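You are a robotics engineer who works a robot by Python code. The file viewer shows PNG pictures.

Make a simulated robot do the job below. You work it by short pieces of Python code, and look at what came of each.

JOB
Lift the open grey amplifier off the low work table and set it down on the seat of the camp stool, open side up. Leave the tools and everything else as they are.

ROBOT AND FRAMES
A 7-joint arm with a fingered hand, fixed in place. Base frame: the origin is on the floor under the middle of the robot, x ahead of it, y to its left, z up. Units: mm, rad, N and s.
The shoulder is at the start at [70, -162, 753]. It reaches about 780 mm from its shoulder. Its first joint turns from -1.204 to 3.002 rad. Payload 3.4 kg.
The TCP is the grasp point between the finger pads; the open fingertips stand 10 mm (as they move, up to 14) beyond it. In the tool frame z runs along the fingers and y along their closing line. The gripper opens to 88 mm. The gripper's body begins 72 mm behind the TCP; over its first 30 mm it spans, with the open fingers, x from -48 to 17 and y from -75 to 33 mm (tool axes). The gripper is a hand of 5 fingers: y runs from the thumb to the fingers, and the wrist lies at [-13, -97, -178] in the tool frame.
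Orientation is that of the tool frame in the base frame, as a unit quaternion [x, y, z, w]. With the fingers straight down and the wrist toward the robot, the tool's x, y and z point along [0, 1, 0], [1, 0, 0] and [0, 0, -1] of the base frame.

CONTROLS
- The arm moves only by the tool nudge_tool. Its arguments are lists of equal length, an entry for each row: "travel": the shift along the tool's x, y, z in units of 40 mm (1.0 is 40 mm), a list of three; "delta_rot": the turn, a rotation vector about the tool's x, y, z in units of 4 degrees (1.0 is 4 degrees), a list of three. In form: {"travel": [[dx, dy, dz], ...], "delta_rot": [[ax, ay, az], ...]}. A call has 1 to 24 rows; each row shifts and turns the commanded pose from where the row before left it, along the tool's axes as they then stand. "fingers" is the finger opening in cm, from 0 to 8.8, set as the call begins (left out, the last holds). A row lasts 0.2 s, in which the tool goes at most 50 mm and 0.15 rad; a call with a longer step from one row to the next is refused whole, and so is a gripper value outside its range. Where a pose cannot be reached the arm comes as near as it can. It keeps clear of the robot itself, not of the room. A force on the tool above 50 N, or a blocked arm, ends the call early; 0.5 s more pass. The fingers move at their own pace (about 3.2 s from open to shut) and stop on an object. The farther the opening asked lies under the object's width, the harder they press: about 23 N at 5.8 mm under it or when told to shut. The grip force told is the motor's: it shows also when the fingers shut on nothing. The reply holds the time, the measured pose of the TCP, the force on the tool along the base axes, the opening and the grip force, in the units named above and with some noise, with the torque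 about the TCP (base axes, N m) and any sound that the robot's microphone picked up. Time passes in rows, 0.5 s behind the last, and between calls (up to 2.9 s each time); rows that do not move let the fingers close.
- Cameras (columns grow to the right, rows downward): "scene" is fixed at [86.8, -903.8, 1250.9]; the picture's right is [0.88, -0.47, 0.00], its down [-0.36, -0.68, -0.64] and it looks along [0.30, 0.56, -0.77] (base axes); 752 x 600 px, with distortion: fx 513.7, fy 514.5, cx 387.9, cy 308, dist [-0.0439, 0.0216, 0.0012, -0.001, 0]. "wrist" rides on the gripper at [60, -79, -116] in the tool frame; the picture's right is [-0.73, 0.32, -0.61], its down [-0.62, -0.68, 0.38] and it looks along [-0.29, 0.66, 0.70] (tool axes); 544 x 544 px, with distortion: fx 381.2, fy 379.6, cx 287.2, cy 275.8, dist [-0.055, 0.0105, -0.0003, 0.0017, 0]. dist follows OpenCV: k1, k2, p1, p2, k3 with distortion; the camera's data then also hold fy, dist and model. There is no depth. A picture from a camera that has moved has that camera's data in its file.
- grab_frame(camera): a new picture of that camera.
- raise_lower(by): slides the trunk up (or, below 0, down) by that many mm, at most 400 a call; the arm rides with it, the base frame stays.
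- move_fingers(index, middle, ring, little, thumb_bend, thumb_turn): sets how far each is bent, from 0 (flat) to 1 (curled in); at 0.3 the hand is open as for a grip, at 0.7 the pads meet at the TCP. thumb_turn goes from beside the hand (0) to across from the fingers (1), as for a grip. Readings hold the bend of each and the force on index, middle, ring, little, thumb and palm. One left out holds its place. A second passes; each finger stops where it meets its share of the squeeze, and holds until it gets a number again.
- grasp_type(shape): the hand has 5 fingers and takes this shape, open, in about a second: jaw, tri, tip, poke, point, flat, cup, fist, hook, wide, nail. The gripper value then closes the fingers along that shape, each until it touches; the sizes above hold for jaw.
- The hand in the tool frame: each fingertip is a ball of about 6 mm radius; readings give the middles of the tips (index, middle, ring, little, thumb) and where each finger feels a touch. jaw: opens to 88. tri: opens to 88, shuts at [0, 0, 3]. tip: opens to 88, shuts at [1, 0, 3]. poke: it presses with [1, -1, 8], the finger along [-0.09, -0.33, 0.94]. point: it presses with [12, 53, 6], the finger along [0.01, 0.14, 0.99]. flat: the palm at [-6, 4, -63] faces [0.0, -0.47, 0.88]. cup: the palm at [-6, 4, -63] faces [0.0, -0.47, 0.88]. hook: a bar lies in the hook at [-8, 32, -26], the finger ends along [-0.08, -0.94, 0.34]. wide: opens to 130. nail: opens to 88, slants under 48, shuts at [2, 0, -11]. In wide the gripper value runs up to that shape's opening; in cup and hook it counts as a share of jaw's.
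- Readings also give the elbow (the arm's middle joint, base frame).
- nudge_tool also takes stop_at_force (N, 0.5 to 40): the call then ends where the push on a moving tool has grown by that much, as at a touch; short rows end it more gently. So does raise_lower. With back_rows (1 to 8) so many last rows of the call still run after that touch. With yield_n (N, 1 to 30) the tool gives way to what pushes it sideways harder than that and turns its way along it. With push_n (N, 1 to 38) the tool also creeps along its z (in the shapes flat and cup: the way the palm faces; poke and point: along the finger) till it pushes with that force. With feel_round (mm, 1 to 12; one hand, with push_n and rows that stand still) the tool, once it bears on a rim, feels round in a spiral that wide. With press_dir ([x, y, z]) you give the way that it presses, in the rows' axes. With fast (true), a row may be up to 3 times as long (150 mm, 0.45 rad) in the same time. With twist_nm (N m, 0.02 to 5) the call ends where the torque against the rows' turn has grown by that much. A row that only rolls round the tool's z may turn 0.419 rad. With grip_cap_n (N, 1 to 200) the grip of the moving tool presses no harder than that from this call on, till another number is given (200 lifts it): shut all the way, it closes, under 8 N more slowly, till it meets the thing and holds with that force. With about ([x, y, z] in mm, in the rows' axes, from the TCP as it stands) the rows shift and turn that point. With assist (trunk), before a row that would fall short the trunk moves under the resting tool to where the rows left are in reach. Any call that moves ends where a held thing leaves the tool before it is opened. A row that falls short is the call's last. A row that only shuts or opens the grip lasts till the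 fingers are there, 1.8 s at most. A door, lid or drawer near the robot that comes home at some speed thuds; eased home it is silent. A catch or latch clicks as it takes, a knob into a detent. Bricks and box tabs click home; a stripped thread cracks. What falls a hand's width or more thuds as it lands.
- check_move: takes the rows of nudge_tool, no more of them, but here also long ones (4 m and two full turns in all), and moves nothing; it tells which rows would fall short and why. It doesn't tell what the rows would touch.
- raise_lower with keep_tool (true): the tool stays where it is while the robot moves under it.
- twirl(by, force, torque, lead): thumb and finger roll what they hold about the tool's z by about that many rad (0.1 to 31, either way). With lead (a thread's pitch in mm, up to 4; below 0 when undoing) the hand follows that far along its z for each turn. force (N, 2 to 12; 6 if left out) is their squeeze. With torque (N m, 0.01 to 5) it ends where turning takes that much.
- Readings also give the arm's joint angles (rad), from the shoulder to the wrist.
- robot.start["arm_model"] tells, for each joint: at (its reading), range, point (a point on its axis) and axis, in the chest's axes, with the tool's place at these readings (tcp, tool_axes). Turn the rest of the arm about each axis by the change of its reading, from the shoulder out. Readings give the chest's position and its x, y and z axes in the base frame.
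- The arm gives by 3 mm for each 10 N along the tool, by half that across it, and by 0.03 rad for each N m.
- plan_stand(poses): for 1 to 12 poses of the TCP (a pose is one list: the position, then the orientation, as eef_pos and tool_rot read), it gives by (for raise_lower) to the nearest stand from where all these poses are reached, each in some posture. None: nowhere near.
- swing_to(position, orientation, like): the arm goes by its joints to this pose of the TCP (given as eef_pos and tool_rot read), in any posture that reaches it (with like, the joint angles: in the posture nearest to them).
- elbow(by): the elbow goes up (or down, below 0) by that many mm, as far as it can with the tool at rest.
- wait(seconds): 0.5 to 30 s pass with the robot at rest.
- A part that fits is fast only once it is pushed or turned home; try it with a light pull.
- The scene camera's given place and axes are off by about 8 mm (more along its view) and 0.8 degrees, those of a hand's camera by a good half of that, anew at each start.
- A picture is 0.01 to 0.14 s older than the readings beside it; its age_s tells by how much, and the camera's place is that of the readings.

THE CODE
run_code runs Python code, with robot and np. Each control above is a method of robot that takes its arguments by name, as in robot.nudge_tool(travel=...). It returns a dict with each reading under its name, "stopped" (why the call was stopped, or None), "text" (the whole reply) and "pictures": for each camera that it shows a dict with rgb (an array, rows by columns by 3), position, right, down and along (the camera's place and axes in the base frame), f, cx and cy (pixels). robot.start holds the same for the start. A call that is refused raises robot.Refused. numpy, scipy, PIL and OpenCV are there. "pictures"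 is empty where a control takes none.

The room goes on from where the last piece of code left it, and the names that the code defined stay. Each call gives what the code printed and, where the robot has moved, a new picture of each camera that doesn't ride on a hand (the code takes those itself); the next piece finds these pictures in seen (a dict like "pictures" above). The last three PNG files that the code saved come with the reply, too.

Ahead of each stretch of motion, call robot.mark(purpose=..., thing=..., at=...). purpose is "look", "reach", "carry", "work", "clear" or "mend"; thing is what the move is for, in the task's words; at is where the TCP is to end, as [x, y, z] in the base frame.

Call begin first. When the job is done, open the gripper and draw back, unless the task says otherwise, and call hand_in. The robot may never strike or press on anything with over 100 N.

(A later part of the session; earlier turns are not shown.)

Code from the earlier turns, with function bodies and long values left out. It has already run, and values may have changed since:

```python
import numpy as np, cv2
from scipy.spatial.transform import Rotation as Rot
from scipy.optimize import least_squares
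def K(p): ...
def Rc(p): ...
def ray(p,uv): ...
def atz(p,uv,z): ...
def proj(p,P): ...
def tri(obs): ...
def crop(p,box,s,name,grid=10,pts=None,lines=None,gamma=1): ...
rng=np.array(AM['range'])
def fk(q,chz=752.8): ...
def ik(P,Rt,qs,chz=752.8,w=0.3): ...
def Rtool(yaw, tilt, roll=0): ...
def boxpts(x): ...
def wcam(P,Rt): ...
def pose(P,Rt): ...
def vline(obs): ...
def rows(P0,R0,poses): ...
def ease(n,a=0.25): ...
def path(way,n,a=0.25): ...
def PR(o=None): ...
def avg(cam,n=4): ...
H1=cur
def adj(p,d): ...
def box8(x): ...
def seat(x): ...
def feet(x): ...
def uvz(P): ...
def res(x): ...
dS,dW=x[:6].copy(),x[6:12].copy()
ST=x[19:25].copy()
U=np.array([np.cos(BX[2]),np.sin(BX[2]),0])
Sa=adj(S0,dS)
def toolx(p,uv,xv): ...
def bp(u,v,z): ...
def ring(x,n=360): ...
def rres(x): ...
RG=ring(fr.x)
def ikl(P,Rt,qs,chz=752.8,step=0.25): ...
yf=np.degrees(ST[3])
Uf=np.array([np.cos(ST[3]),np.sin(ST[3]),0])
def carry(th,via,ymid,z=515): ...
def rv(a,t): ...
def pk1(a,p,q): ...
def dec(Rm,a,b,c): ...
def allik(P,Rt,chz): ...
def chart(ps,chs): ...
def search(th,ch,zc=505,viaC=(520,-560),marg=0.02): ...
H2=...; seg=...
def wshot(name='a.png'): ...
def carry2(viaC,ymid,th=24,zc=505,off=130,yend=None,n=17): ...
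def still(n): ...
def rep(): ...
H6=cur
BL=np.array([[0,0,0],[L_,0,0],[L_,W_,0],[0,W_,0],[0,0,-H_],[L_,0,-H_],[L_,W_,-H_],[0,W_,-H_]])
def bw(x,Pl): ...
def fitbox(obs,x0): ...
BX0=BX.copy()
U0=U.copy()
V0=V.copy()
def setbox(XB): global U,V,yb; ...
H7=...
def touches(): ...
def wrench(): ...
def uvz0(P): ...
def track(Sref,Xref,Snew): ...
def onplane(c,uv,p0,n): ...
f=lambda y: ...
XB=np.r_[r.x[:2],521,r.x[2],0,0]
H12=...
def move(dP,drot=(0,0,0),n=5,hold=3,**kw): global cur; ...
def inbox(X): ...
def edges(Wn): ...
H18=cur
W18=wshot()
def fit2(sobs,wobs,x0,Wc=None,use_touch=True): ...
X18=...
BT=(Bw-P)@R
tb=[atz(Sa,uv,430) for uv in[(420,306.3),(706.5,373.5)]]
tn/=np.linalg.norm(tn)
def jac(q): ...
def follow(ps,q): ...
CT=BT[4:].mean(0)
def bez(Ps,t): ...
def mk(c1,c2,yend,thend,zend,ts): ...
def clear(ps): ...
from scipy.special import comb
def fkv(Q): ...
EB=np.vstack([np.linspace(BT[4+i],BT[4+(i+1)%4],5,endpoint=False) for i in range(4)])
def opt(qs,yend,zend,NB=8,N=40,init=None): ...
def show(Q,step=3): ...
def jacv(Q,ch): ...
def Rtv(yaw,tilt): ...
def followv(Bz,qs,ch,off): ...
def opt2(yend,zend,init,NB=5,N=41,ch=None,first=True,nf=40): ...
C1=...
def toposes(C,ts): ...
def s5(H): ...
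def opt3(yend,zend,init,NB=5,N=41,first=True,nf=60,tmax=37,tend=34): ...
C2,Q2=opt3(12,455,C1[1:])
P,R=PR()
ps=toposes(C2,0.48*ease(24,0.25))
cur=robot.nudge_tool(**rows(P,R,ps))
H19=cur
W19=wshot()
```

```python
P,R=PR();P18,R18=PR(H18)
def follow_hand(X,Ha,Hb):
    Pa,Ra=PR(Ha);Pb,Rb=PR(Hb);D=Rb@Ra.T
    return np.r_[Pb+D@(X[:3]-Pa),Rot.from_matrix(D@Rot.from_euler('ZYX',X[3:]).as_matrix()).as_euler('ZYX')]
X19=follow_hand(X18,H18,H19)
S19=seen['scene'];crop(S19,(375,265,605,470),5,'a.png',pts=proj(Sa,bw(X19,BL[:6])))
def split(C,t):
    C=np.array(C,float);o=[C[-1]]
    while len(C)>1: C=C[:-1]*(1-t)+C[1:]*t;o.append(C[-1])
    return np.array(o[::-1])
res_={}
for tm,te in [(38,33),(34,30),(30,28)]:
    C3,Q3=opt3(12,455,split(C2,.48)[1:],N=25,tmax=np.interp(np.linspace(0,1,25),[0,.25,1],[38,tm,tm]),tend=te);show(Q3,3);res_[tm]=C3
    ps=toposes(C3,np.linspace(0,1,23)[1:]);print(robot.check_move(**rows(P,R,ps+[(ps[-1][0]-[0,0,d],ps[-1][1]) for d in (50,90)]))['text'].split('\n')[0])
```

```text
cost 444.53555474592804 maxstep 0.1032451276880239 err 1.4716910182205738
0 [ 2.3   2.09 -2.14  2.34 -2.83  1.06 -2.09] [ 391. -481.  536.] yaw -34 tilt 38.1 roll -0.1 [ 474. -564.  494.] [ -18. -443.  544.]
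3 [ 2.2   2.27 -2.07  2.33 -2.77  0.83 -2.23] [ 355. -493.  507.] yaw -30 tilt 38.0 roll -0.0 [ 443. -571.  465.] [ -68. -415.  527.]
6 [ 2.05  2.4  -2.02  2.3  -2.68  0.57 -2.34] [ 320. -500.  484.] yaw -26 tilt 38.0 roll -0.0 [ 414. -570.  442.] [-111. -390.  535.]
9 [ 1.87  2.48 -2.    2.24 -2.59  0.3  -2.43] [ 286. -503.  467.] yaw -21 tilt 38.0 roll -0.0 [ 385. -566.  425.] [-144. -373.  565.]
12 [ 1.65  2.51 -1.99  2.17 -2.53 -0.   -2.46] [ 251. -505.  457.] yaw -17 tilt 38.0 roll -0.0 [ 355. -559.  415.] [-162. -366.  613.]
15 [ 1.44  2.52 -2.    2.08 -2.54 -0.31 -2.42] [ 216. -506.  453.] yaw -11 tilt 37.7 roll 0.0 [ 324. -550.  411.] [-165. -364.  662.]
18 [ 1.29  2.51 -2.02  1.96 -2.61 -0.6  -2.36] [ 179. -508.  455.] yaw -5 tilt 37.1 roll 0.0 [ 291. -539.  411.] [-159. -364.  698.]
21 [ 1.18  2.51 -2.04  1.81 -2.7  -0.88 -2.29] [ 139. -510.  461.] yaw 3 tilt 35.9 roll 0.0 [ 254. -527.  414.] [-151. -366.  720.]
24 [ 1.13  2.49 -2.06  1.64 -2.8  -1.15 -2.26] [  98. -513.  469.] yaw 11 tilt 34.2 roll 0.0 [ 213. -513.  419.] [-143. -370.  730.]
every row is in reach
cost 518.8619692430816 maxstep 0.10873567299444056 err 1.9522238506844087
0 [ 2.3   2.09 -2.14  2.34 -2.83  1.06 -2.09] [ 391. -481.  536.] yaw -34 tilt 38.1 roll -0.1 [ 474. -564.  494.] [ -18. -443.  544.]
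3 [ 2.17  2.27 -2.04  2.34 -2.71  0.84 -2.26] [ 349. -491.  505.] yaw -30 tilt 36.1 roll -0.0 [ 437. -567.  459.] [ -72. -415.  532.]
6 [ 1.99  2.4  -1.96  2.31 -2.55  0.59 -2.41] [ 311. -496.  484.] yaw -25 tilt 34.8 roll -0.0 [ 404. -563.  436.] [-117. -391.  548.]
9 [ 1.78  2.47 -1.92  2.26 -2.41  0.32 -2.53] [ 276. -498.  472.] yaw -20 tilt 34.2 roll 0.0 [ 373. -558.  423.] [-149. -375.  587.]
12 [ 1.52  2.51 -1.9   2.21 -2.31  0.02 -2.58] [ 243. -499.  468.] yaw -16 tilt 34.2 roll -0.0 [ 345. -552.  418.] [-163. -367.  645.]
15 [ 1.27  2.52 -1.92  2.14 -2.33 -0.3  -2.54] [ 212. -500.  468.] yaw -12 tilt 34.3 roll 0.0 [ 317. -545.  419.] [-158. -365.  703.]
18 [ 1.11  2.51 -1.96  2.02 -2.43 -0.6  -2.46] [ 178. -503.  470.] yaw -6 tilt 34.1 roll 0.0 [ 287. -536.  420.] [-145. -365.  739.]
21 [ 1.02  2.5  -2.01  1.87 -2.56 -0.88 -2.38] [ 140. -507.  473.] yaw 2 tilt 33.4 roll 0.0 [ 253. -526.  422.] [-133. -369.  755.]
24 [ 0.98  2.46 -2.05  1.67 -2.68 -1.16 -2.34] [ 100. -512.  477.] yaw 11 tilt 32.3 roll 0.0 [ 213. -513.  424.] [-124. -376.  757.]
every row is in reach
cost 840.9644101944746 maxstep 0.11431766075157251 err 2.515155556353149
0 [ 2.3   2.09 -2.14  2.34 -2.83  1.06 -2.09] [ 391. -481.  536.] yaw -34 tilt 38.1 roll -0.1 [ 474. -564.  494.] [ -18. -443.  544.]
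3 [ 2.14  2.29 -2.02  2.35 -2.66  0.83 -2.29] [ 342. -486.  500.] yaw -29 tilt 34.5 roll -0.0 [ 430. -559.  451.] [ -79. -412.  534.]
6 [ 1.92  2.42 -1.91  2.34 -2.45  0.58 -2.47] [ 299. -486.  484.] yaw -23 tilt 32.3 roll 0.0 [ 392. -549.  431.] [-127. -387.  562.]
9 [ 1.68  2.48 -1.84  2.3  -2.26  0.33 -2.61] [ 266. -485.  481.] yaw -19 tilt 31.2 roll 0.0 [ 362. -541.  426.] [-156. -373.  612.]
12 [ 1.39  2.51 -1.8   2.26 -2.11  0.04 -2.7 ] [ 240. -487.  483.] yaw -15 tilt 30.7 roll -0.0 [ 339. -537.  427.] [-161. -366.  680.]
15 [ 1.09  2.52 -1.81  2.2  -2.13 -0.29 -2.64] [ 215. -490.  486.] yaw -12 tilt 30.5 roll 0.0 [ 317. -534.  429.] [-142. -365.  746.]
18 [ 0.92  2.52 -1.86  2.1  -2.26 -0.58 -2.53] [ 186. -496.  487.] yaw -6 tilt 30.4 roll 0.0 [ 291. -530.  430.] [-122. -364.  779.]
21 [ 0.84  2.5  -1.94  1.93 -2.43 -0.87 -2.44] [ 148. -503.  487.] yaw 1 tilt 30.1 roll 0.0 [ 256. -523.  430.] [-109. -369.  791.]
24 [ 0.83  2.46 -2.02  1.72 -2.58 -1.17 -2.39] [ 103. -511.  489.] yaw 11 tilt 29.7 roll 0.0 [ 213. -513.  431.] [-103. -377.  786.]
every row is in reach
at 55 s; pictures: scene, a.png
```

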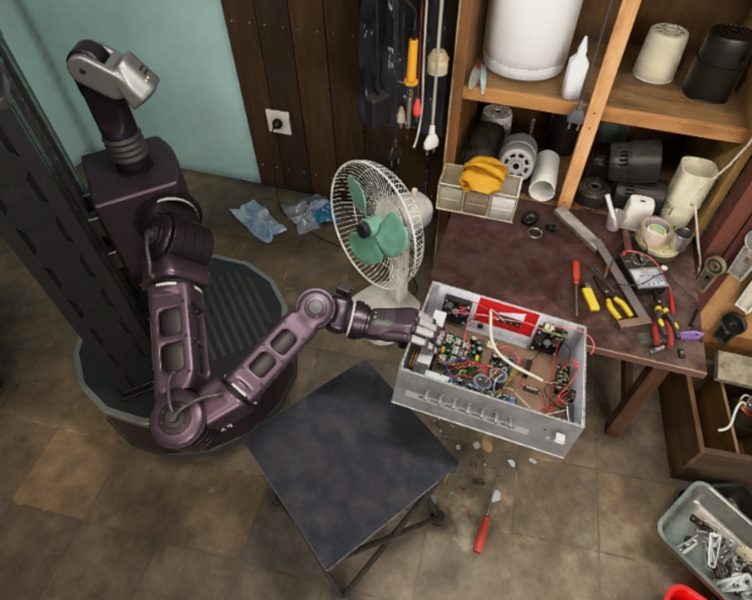

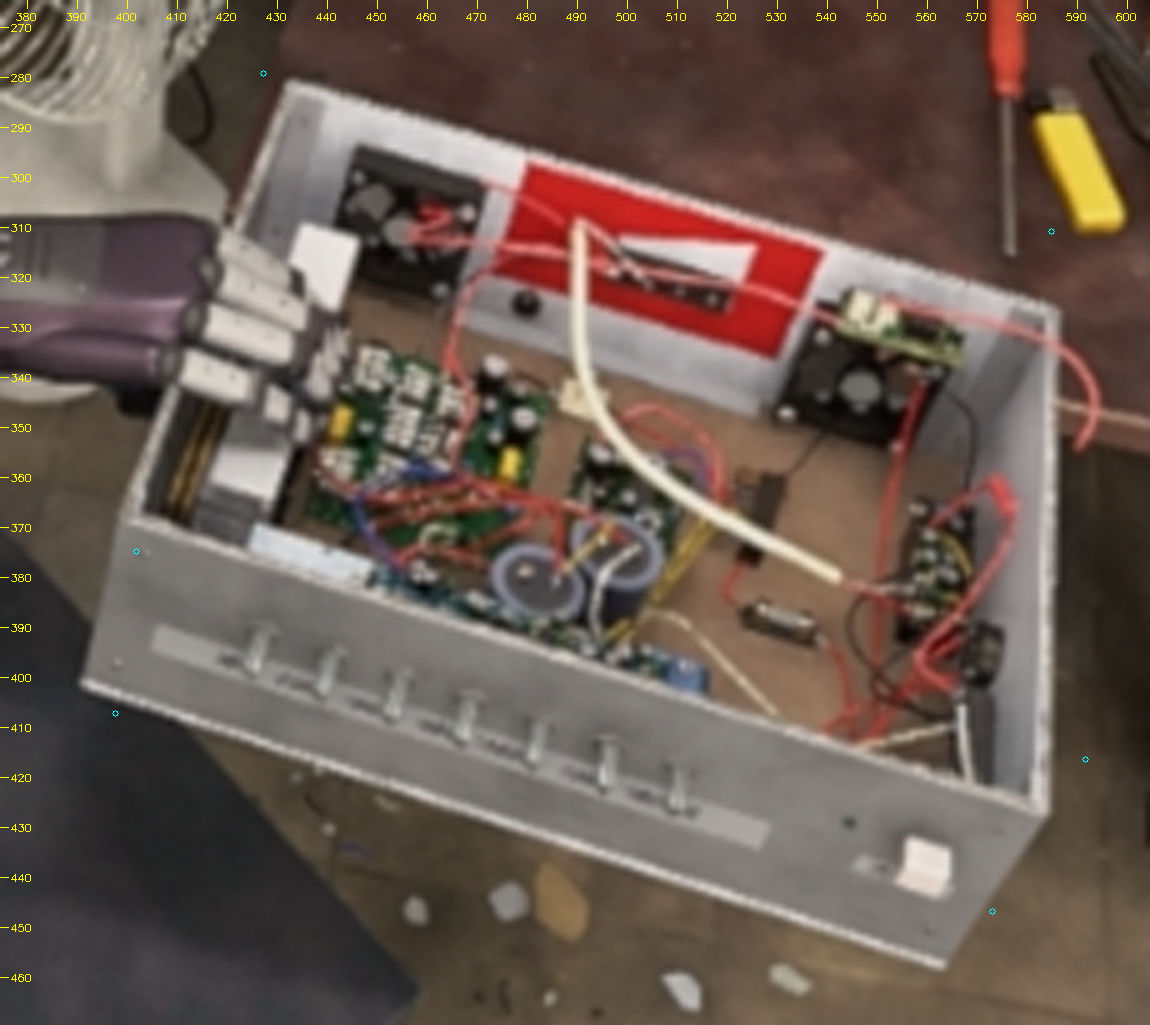

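```python
cur=dict(cur)
X19=fit2([(0,(399,368.5)),(1,(584.5,427.5)),(2,(586.5,326)),(3,(432.3,280.5)),(4,(390.7,401.8)),(5,(563.5,458.3))],[(3,(57,54))],X19,adj(W19,dW));inbox(X19)
P,R=PR();BT=(bw(X19,BL)-P)@R;EB=np.vstack([np.linspace(BT[4+i],BT[4+(i+1)%4],5,endpoint=False) for i in range(4)])
P12,R12=PR(H12);CTflat=(bw(XB,BL[4:].mean(0))+3*U-P12)@R12
CT=(BT[4:].mean(0)+CTflat)/2;print(BT[4:].mean(0),CTflat)
C3,Q3=opt3(13,470,res_[34][1:],N=25,tmax=np.interp(np.linspace(0,1,25),[0,.25,1],[38,33,33]),tend=33);show(Q3,3)
ps=toposes(C3,ease(24,0.22))
lows=[(BT[4:]@R_.T+p_)[:,2].min() for p_,R_ in ps];print(np.round(lows),clear(ps));print((BT[4:]@ps[-1][1].T+ps[-1][0]).round(0),seat(ST).round(0))
rw=rows(P,R,ps);c=robot.check_move(**rw)['text'];print(c)
if c.startswith('every') and min(lows)>370 and clear(ps)>15 and np.abs(np.diff(Q3,axis=0)).max()<0.16:
    cur=robot.nudge_tool(**rw);print(cur['text']);H20=cur
    W20=wshot();print(edges(W19),edges(W20))
```

```text
[ 301.651 -540.995  590.787] [-46.401   4.604  -9.179] [-0.4 -0.1  0.5  0.3  0.   0.1  0.7 -0.1  1.3  1.1 -0.1  0.5 -1.6 -0.5  1.4  1.6 -1.7]
  box [ 44.115 120.737 -30.553]
  box [ 44.433 104.723 -34.54 ]
  box [ 45.442  93.375 -31.133]
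  -
  box [  2.025 114.269 -75.825]
[-31.49   57.433 105.183] [ 0.073 87.765 82.598]
cost 666.1608506539134 maxstep 0.11412880484209893 err 2.3345312923785375
0 [ 2.3   2.09 -2.14  2.34 -2.83  1.06 -2.09] [ 391. -481.  536.] yaw -34 tilt 38.1 roll -0.1 [ 477. -559.  507.] [ -18. -443.  544.]
3 [ 2.15  2.27 -2.03  2.35 -2.67  0.82 -2.28] [ 351. -481.  507.] yaw -27 tilt 35.8 roll 0.0 [ 445. -547.  473.] [ -73. -415.  535.]
6 [ 1.95  2.39 -1.92  2.33 -2.48  0.57 -2.46] [ 312. -481.  492.] yaw -21 tilt 34.5 roll 0.0 [ 411. -537.  456.] [-120. -392.  558.]
9 [ 1.71  2.46 -1.85  2.3  -2.3   0.31 -2.59] [ 278. -482.  487.] yaw -17 tilt 33.8 roll 0.0 [ 381. -530.  450.] [-151. -377.  605.]
12 [ 1.42  2.5  -1.82  2.26 -2.18  0.   -2.66] [ 248. -485.  488.] yaw -14 tilt 33.5 roll -0.0 [ 354. -527.  449.] [-160. -369.  672.]
15 [ 1.14  2.52 -1.83  2.18 -2.21 -0.33 -2.59] [ 219. -491.  490.] yaw -10 tilt 33.4 roll 0.0 [ 327. -526.  451.] [-146. -365.  735.]
18 [ 0.98  2.52 -1.88  2.06 -2.33 -0.63 -2.48] [ 186. -499.  491.] yaw -5 tilt 33.3 roll 0.0 [ 296. -525.  453.] [-130. -365.  768.]
21 [ 0.9   2.49 -1.95  1.87 -2.48 -0.93 -2.39] [ 146. -509.  492.] yaw 3 tilt 32.9 roll 0.0 [ 258. -520.  453.] [-118. -370.  778.]
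24 [ 0.89  2.45 -2.02  1.64 -2.62 -1.23 -2.34] [ 101. -520.  495.] yaw 12 tilt 32.2 roll 0.0 [ 213. -513.  454.] [-110. -380.  773.]
[443. 437. 427. 416. 404. 395. 388. 383. 380. 379. 378. 378. 379. 380. 380. 381. 381. 381. 380. 380. 379. 379. 380. 380.] 1000000000.0
[[  71. -640.  471.]
 [ 352. -645.  421.]
 [ 349. -423.  380.]
 [  68. -418.  430.]] [[  43. -394.  341.]
 [ 333. -345.  341.]
 [ 382. -635.  341.]
 [  92. -684.  341.]]
every row is in reach
fingertips at the last pose, as now bent (base frame): [[127.0, -511.0, 495.0], [125.0, -528.0, 492.0], [127.0, -540.0, 498.0], [125.0, -554.0, 507.0], [70.0, -528.0, 462.0]]
time_s: 58.4
eef_pos: [196.7, -498.3, 482.0]
tool_rot: [0.715, 0.636, 0.189, 0.219]
force: [-0.1, 0.1, -0.2]
wrist_torque: [-0.01, 0.02, -0.01]
grip_width: 6.9
finger_force: 0.0
shape: jaw
bend: [0.64, 0.71, 0.59, 0.57, 0.66, 1.0]
finger forces: [0.1, 0.0, 0.1, 0.0, 0.0, 0.0]
fingertips: [[4.8, 12.8, 3.2], [-9.9, 3.1, 3.1], [-23.6, 18.7, 0.0], [-35.5, 22.0, -10.1], [-0.1, -7.7, 2.6]]
joint angles: [1.049, 2.525, -1.855, 2.103, -2.325, -0.508, -2.494]
elbow: [-138.3, -361.5, 747.7]
joints allow a turn about the tool's z of: [0.175, -1.222]
trunk travel left (down, up): [-122.0, 818.0]
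chest position: [-1.0, -1.2, 635.7]
chest axes: [[1.0, 0.0, 0.0012], [0.0, 1.0, 0.0023], [-0.0012, -0.0023, 1.0]]
stopped in row 17: the held thing left the tool; the commanded pose is now the measured one
[352.386 451.907 525.136 223.018] [371.733 395.012 475.327 179.489]
at 59 s; pictures: scene, a.png
```

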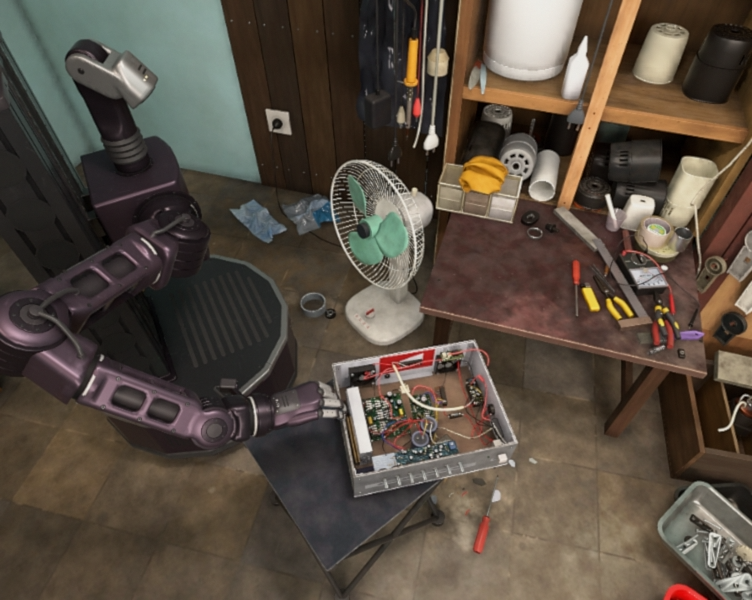

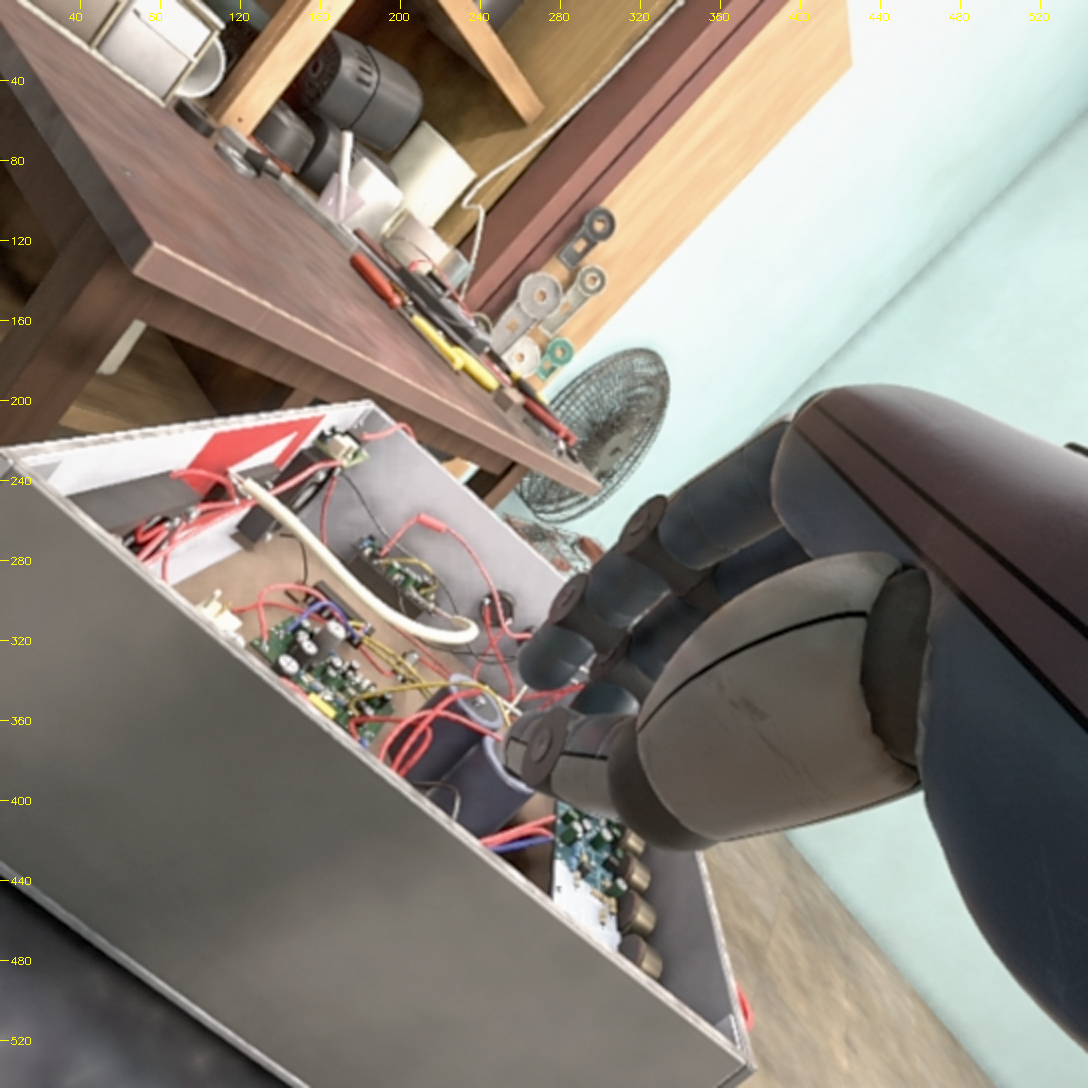

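```python
S20=avg('scene',6);W21=avg('wrist',3)
print(np.abs(W21['rgb'].astype(int)-W20['rgb']).mean())
crop(S20,(320,330,530,505),6,'a.png')
crop(S20,(230,400,480,600),4,'b.png',grid=20,pts=np.vstack([proj(Sa,seat(ST)),proj(Sa,feet(ST))]))
crop(W21,(0,0,544,544),2,'c.png',grid=40)
```

```text
3.3152528474625145
at 59 s; pictures: a.png, b.png, c.png
```

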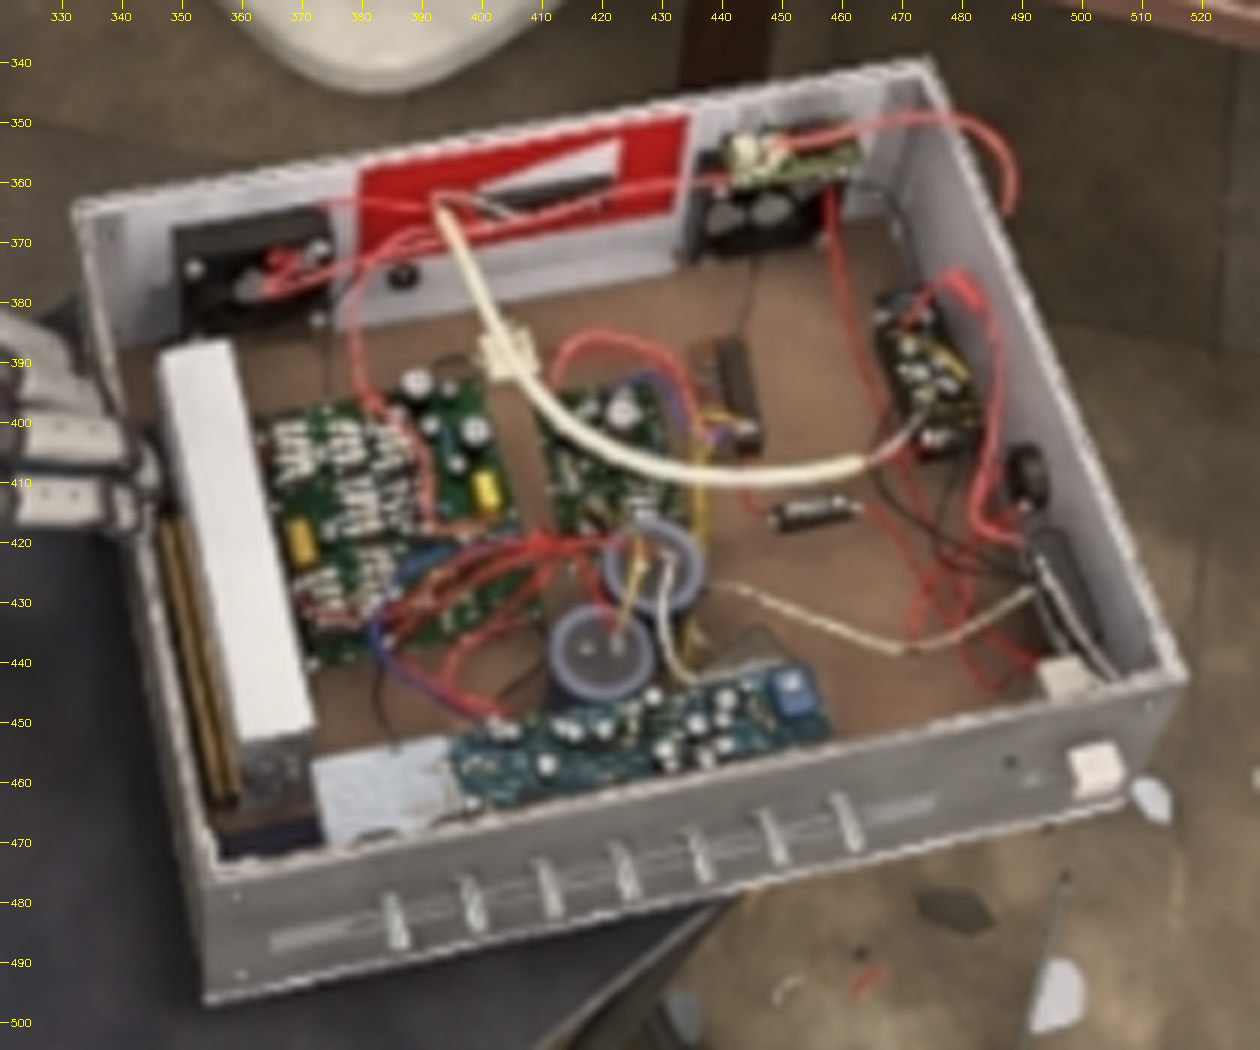

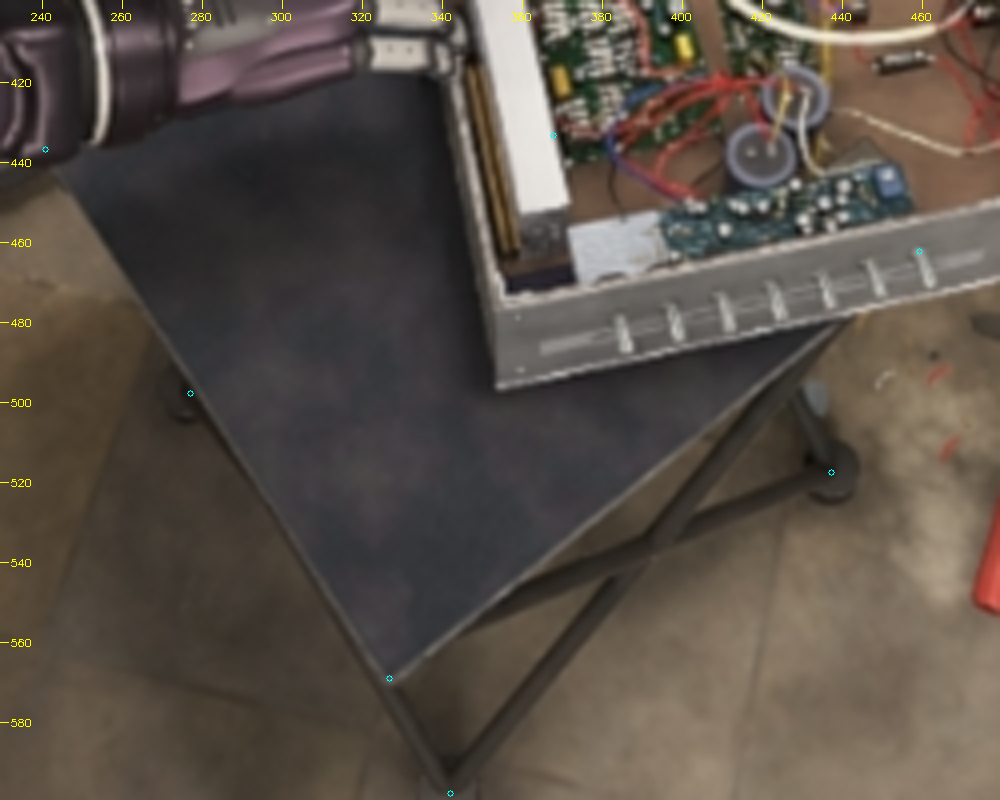

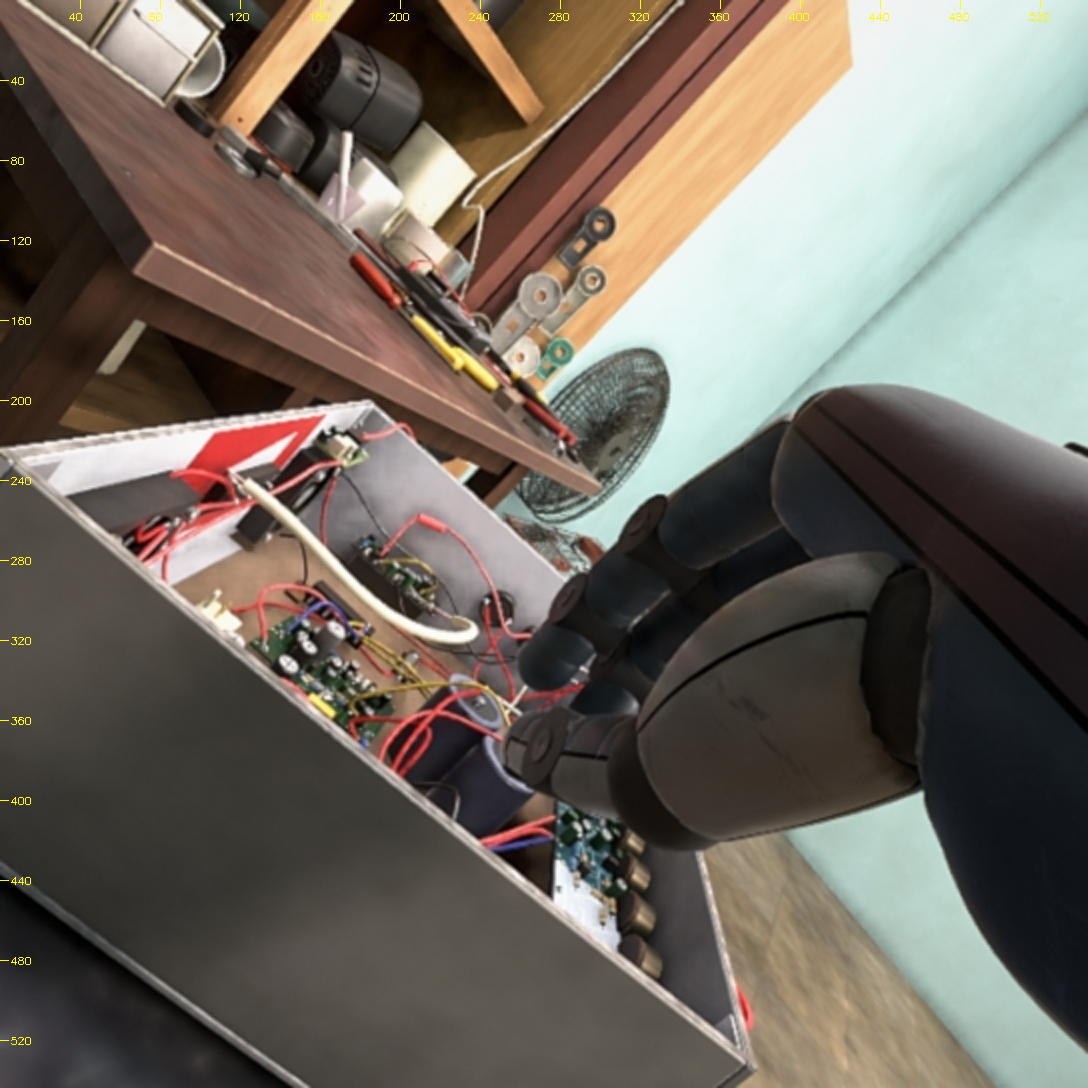

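```python
W21a=adj(W21,dW)
X20=fit2([(0,(354,475.5)),(1,(517.5,442)),(2,(474.5,339)),(3,(331.7,363.7)),(4,(353.7,497)),(5,(507,464))],[(3,(0,224.5)),(2,(184,200)),(0,(377,536))],np.array([200,-600,431,-.3,0,0]),W21a,use_touch=False)
Bw=bw(X20,BL);print(Bw.round(0))
Vf=np.array([-Uf[1],Uf[0],0])
def suv(P): d=np.array(P)-ST[:3];return np.array([d@Uf,d@Vf,d[...,2]]).T
print(suv(Bw[4:]).round(0),'COM',suv(bw(X20,[130,106,-55])))
print('table corner',proj(W21a,[466.7,-341.1,430.2]))
```

```text
[ 185.952 -603.56   442.078] [-15.625   2.228  -1.524] [-1.2  1.9  0.6  0.4 -0.4  1.  -0.2 -0.6  1.1 -0.3  0.4 -0.2 -2.2 -1.8 -0.2 -0.7  0.1 -2.7]
[[ 186. -604.  442.]
 [ 461. -680.  431.]
 [ 521. -462.  425.]
 [ 247. -386.  436.]
 [ 182. -605.  356.]
 [ 457. -682.  345.]
 [ 517. -464.  339.]
 [ 243. -387.  350.]]
[[ -45.  -84.   15.]
 [ 213. -205.    4.]
 [ 309.   -0.   -2.]
 [  51.  121.    9.]] COM [118.687 -42.811  38.694]
table corner [[ 72.739 119.148]]
at 59 s; pictures: none, as the robot has not moved
```

```python
yb=np.degrees(X20[3]);Pgr=bw(X20,[27,124,-57]);print(Pgr,yb)
P,R=PR();qs=np.array(cur['joint angles']);ch=cur['chest position'][2];off=P-jacv(qs[None],ch)[0][0]
Pend=ST[:3]+Uf*(27-142.7)+Vf*(124-113);Pend[2]=Pgr[2]
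def sim(seq,qs,ch):
    for s_a,s_b,dch in seq:
        ch+=dch;Q,E=followv(np.linspace(s_a,s_b,13)[None],qs,ch,off);qs=Q[0,-1];print('  ',np.round(s_b),ch,qs.round(2),'step',np.abs(np.diff(Q[0],axis=0)).max().round(2),'err',E.max().round(1),fk(qs,ch)[2][3].round(0))
g=np.r_[Pgr,yb,27];pre=g+[0,0,100,0,0];e=np.r_[Pend,yf+2,29];m1=g+0.3*(e-g);m1[2]=g[2]+12;m1[4]=39;m2=e+[0,0,12,0,10];up=e+[-10,0,110,0,0]
for dch in (-100,0):
    print(dch);sim([(s5(cur),pre,0),(g,g,dch) if dch else (pre,g,0),(g,m1,0),(m1,m2,0),(m2,e,0),(e,up,0)],qs,ch)
```

```text
[ 242.656 -492.28   380.797] -15.62494212062712
-100
   [ 243. -492.  481.  -16.   27.] 635.7 [ 1.26  2.48 -1.71  2.25 -2.17  0.06 -2.55] step 0.06 err 0.3 [-146. -375.  701.]
   [ 243. -492.  381.  -16.   27.] 535.7 [ 1.26  2.48 -1.71  2.25 -2.17  0.06 -2.55] step 0.0 err 0.0 [-146. -375.  601.]
   [ 199. -502.  393.   -7.   39.] 535.7 [ 1.12  2.54 -1.88  2.09 -2.31 -0.56 -2.51] step 0.06 err 0.3 [-149. -360.  632.]
   [  97. -523.  393.   12.   39.] 535.7 [ 1.02  2.45 -2.05  1.58 -2.64 -1.3  -2.31] step 0.08 err 1.1 [-127. -378.  641.]
   [  97. -523.  381.   12.   29.] 535.7 [ 0.89  2.45 -2.    1.64 -2.68 -1.18 -2.3 ] step 0.01 err 0.0 [-111. -379.  666.]
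   [  87. -523.  491.   12.   29.] 535.7 [ 0.61  2.57 -1.86  1.58 -2.53 -1.41 -2.2 ] step 0.07 err 10.0 [ -77. -353.  732.]
0
   [ 243. -492.  481.  -16.   27.] 635.7 [ 1.26  2.48 -1.71  2.25 -2.17  0.06 -2.55] step 0.06 err 0.3 [-146. -375.  701.]
   [ 243. -492.  381.  -16.   27.] 635.7 [ 1.67  2.44 -2.13  2.13 -2.37  0.1  -2.67] step 0.04 err 0.4 [-149. -380.  599.]
   [ 199. -502.  393.   -7.   39.] 635.7 [ 1.47  2.45 -2.21  1.94 -2.45 -0.52 -2.62] step 0.06 err 0.2 [-153. -378.  641.]
   [  97. -523.  393.   12.   39.] 635.7 [ 1.32  2.33 -2.34  1.43 -2.71 -1.26 -2.42] step 0.07 err 0.8 [-126. -401.  665.]
   [  97. -523.  381.   12.   29.] 635.7 [ 1.19  2.31 -2.27  1.52 -2.74 -1.1  -2.41] step 0.01 err 0.0 [-115. -405.  690.]
   [  87. -523.  491.   12.   29.] 635.7 [ 0.91  2.49 -1.98  1.63 -2.72 -1.21 -2.25] step 0.03 err 0.2 [-119. -371.  767.]
at 59 s; pictures: none, as the robot has not moved
```

```python
Rg=Rtool(yb,27);P,R=PR()
robot.mark(purpose='mend',thing='open grey amplifier',at=Pgr.round().tolist())
cur=robot.nudge_tool(fingers=8.6,**rows(P,R,path([(P,R),(Pgr+[0,0,85],Rg)],12,.3)));print(cur['text']);H22=cur
W22=avg('wrist',3);W22a=adj(W22,dW);Bw=bw(X20,BL)
L=[proj(W22a,seg(Bw[i],Bw[j])) for i,j in[(1,2),(2,3),(3,0),(0,1),(4,7)]]
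crop(W22,(0,0,544,544),2,'a.png',grid=40,lines=L,pts=proj(W22a,bw(X20,[[41.5,183.5,-27.5],[130.5,61.6,-39.5],[154,85.8,-40],[114.9,135.8,-63.8]])))
```

```text
time_s: 61.9
eef_pos: [244.2, -493.2, 463.7]
tool_rot: [0.774, 0.588, 0.141, 0.186]
force: [-0.1, -0.8, -0.1]
wrist_torque: [0.01, 0.02, 0.04]
grip_width: 81.1
finger_force: 0.1
shape: jaw
bend: [0.31, 0.31, 0.31, 0.32, 0.35, 0.98]
finger forces: [0.0, 0.0, 0.1, 0.1, 0.0, 0.1]
fingertips: [[5.9, 48.4, 3.2], [-9.0, 49.3, 3.5], [-23.3, 49.1, -0.3], [-35.8, 47.6, -15.7], [0.0, -49.1, 1.3]]
joint angles: [1.335, 2.459, -1.778, 2.236, -2.192, 0.073, -2.58]
elbow: [-147.5, -375.1, 680.3]
joints allow a turn about the tool's z of: [0.873, -1.571]
trunk travel left (down, up): [-122.0, 818.0]
chest position: [-1.0, -1.2, 635.7]
chest axes: [[1.0, 0.0, 0.001], [0.0, 1.0, 0.0024], [-0.001, -0.0024, 1.0]]
at 62 s; pictures: scene, a.png
```

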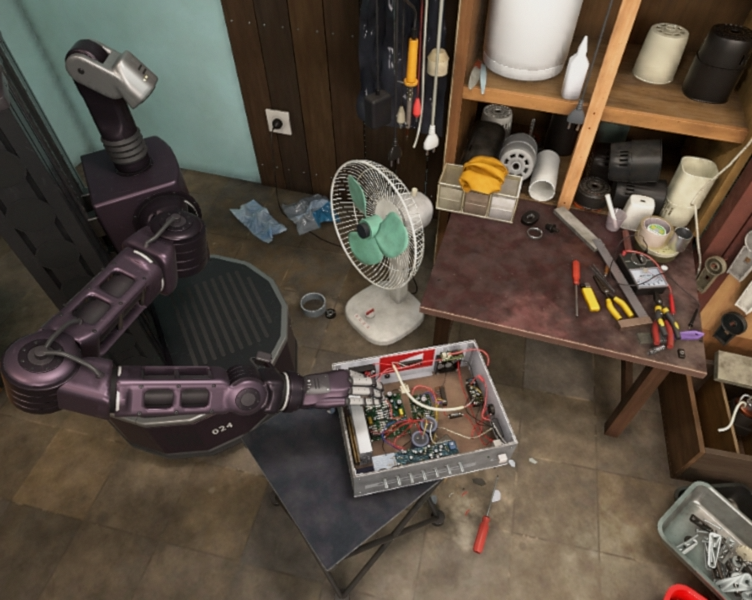

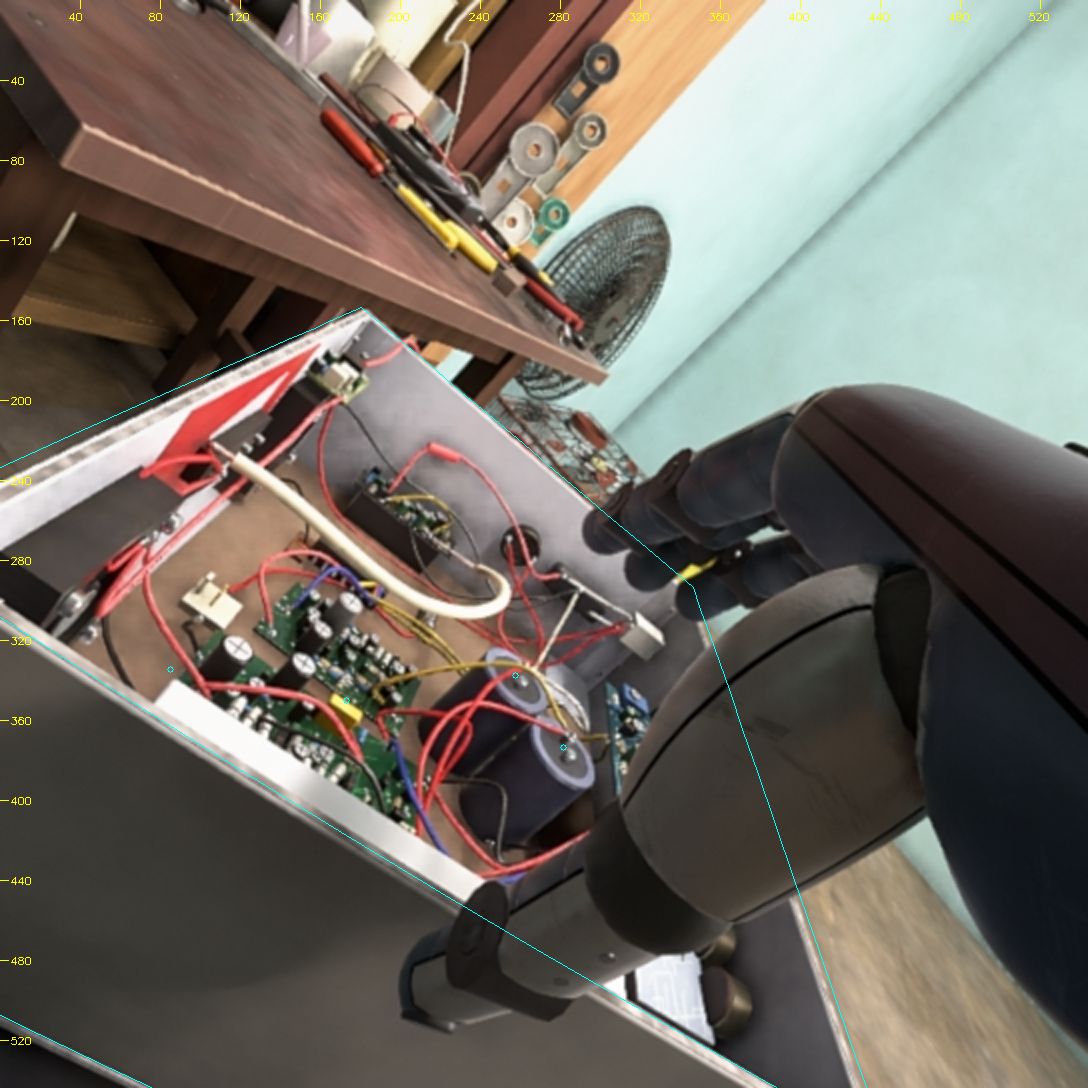

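```python
pts_=[(BL[2],(182,154.5)),([41.5,183.5,-27.5],(87.5,339.5)),([130.5,61.6,-39.5],(281,378)),([154,85.8,-40],(257.5,339.5)),([114.9,135.8,-63.8],(172,353.5)),([190.6,41.5,-33.5],(304,342))]
lin_=[(0,3,(0,305.5)),(0,3,(217,465.5)),(0,3,(355,543.5)),(4,7,(0,513)),(4,7,(69,543.5)),(3,2,(0,237.5)),(0,1,(397,448)),(0,1,(428,543))]
def fitw(c,pts_,lin_,x0):
    def f(x):
        r=[proj(c,bw(x,np.array(p_,float)))[0]-uv for p_,uv in pts_];B=bw(x,BL)
        for i,j,uv in lin_:
            n=np.cross(B[i]-c['position'],B[j]-c['position']);r.append([380*ray(c,uv)@n/np.linalg.norm(n)/1.5])
        return np.concatenate(r)
    r=least_squares(f,x0,x_scale=[1,1,1,.01,.01,.01]);print(r.x[:3],np.degrees(r.x[3:]),r.fun.round(1));return r.x
X22=fitw(W22a,pts_,lin_,X20);print(suv(bw(X22,BL[4:])).round(0),'COM',suv(bw(X22,[130,106,-55])))
Pg2=bw(X22,[26,124,-55.5]);print(Pgr,Pg2)
yb=np.degrees(X22[3]);Rg=Rtool(yb,28.5-np.degrees(X22[4]))
if np.linalg.norm(Pg2-Pgr)<8:
    P,R=PR();ps=path([(P,R),(Pg2+[0,0,25],Rg)],5,.3)
    cur=robot.nudge_tool(stop_at_force=3,**rows(P,R,path([(P,R),(Pg2+[0,0,40],Rg),(Pg2+[0,0,1],Rg)],12,.15)));print(cur['text'])
    P,R=PR();Rb=Rot.from_euler('ZYX',X22[3:]).inv();print(Rb.apply(P-X22[:3]),Rb.apply(np.array(cur['fingertips'])@R.T+P-X22[:3]))
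    W23=avg('wrist',2);c=adj(W23,dW);Bw=bw(X22,BL);crop(W23,(0,0,544,544),2,'a.png',grid=40,gamma=.7,lines=[proj(c,seg(Bw[i],Bw[j])) for i,j in[(1,2),(3,0),(4,7)]])
```

```text
[ 182.248 -605.028  437.409] [-15.799   1.762  -0.046] [ 2.6 -1.1 -1.2 -0.4 -0.1  0.2  0.1  2.   0.9 -0.5 -1.1  0.6  3.7 -5.  -2.2  0.4  1.6 -0.5  0.9  1.1]
[[ -48.  -83.   11.]
 [ 210. -205.    2.]
 [ 307.   -1.    2.]
 [  49.  122.   10.]] COM [116.068 -43.063  37.779]
[ 242.656 -492.28   380.797] [ 239.357 -492.364  381.037]
time_s: 66.0
eef_pos: [238.9, -492.6, 381.9]
tool_rot: [0.776, 0.587, 0.139, 0.184]
force: [-0.5, -0.3, -0.1]
wrist_torque: [0.01, -0.01, 0.0]
grip_width: 81.1
finger_force: 0.0
shape: jaw
bend: [0.31, 0.31, 0.31, 0.32, 0.35, 0.98]
finger forces: [0.0, 0.0, 0.1, 0.0, 0.0, 0.1]
fingertips: [[5.9, 48.4, 3.2], [-9.0, 49.3, 3.5], [-23.3, 49.1, -0.3], [-35.8, 47.6, -15.7], [0.0, -49.1, 1.3]]
joint angles: [1.656, 2.454, -2.115, 2.143, -2.365, 0.105, -2.669]
elbow: [-152.9, -378.2, 599.6]
joints allow a turn about the tool's z of: [0.175, -1.396]
trunk travel left (down, up): [-122.0, 818.0]
chest position: [-1.0, -1.2, 635.7]
chest axes: [[1.0, 0.0, 0.0011], [0.0, 1.0, 0.0023], [-0.0011, -0.0023, 1.0]]
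[ 25.598 123.648 -54.649] [[ 69.685 129.542 -34.42 ]
 [ 70.621 114.642 -34.263]
 [ 68.637 100.34  -31.023]
 [ 59.988  87.833 -18.201]
 [-16.962 123.657 -79.167]]
at 66 s; pictures: scene, a.png
```

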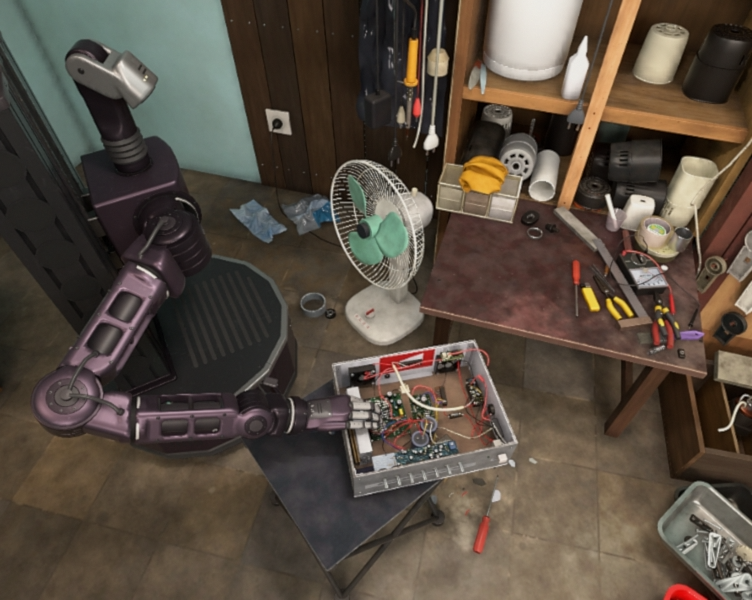

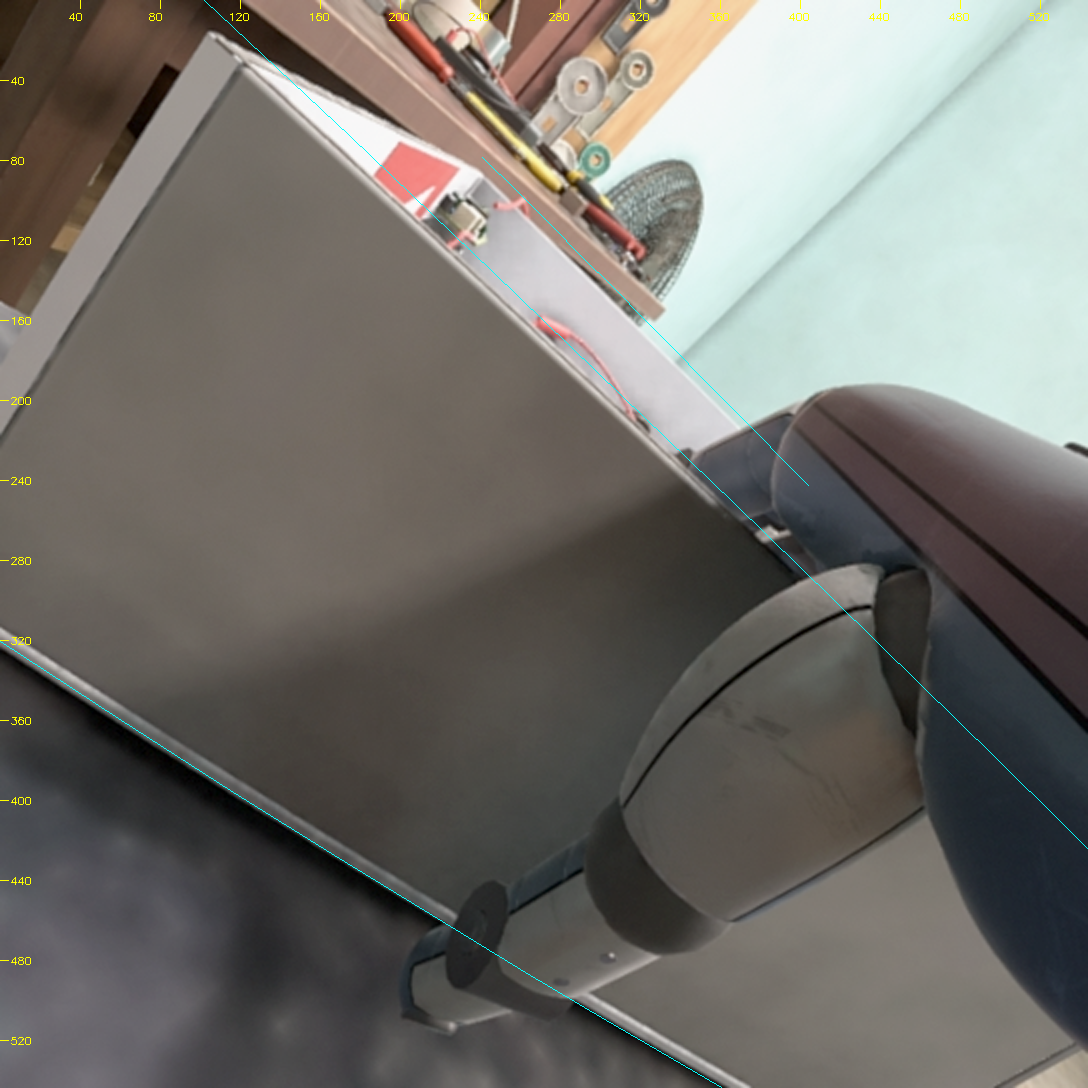

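```python
setbox(X22)
P,R=PR()
cur=robot.nudge_tool(fingers=0,**rows(P,R,[(P+1*U-[0,0,2],R),(P+2*U-[0,0,4],R)]+[(P+2*U-[0,0,4],R)]*10));rep();wrench();inbox(X22);H24=cur
S24=avg('scene',3);X24=track(S20,X20,S24)
```

```text
time_s: 68.8
eef_pos: [239.6, -491.5, 378.7]
tool_rot: [0.777, 0.588, 0.136, 0.18]
force: [-2.9, 0.9, 0.4]
mean force: [-0.91, 0.3, 0.24]
wrist_torque: [0.06, 0.31, 0.11]
grip_width: 38.4
finger_force: 22.5
shape: jaw
bend: [0.54, 0.55, 0.54, 0.42, 0.51, 1.0]
finger forces: [12.2, 7.3, 2.7, 0.0, 21.7, 0.1]
fingertips: [[4.3, 24.2, 2.5], [-8.8, 22.6, 2.0], [-23.4, 24.6, -0.1], [-36.5, 38.6, -11.7], [0.3, -33.1, 2.9]]
touch: [[6.6, 28.4, -16.4], [-9.4, 18.7, 1.9], [-22.5, 21.2, -2.5], -, [0.2, -29.9, 3.6]]
joint angles: [1.662, 2.447, -2.128, 2.138, -2.368, 0.11, -2.67]
elbow: [-149.0, -376.4, 601.0]
joints allow a turn about the tool's z of: [0.175, -1.396]
trunk travel left (down, up): [-122.0, 818.0]
chest position: [-1.1, -1.1, 635.7]
chest axes: [[1.0, -0.0001, 0.0012], [0.0001, 1.0, 0.0022], [-0.0012, -0.0022, 1.0]]
uvz [ 24.277 124.854 378.7  ] tilt 26.071589757636733 roll -0.019244281138620426
[[ 47.111 129.168 387.089]
 [ 45.461 116.067 386.839]
 [ 46.341 101.468 389.609]
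 [ 53.825  88.377 406.186]
 [ -4.18  125.134 361.548]]
F uvz [-0.957  0.041  0.24 ] inst [-3.035  0.076  0.4  ] T uvz [-0.027  0.315  0.11 ]
  box [ 43.525 131.496 -30.07 ]
  box [ 43.499 115.505 -50.789]
  box [ 43.661 102.403 -45.736]
  -
  box [  1.311 125.096 -74.979]
corner z [439.248 431.548 428.623 436.323] ypr [-15.506   1.546  -0.741] pos [ 184.629 -604.854  439.248] 0.2841973205405566
at 69 s; pictures: scene
```

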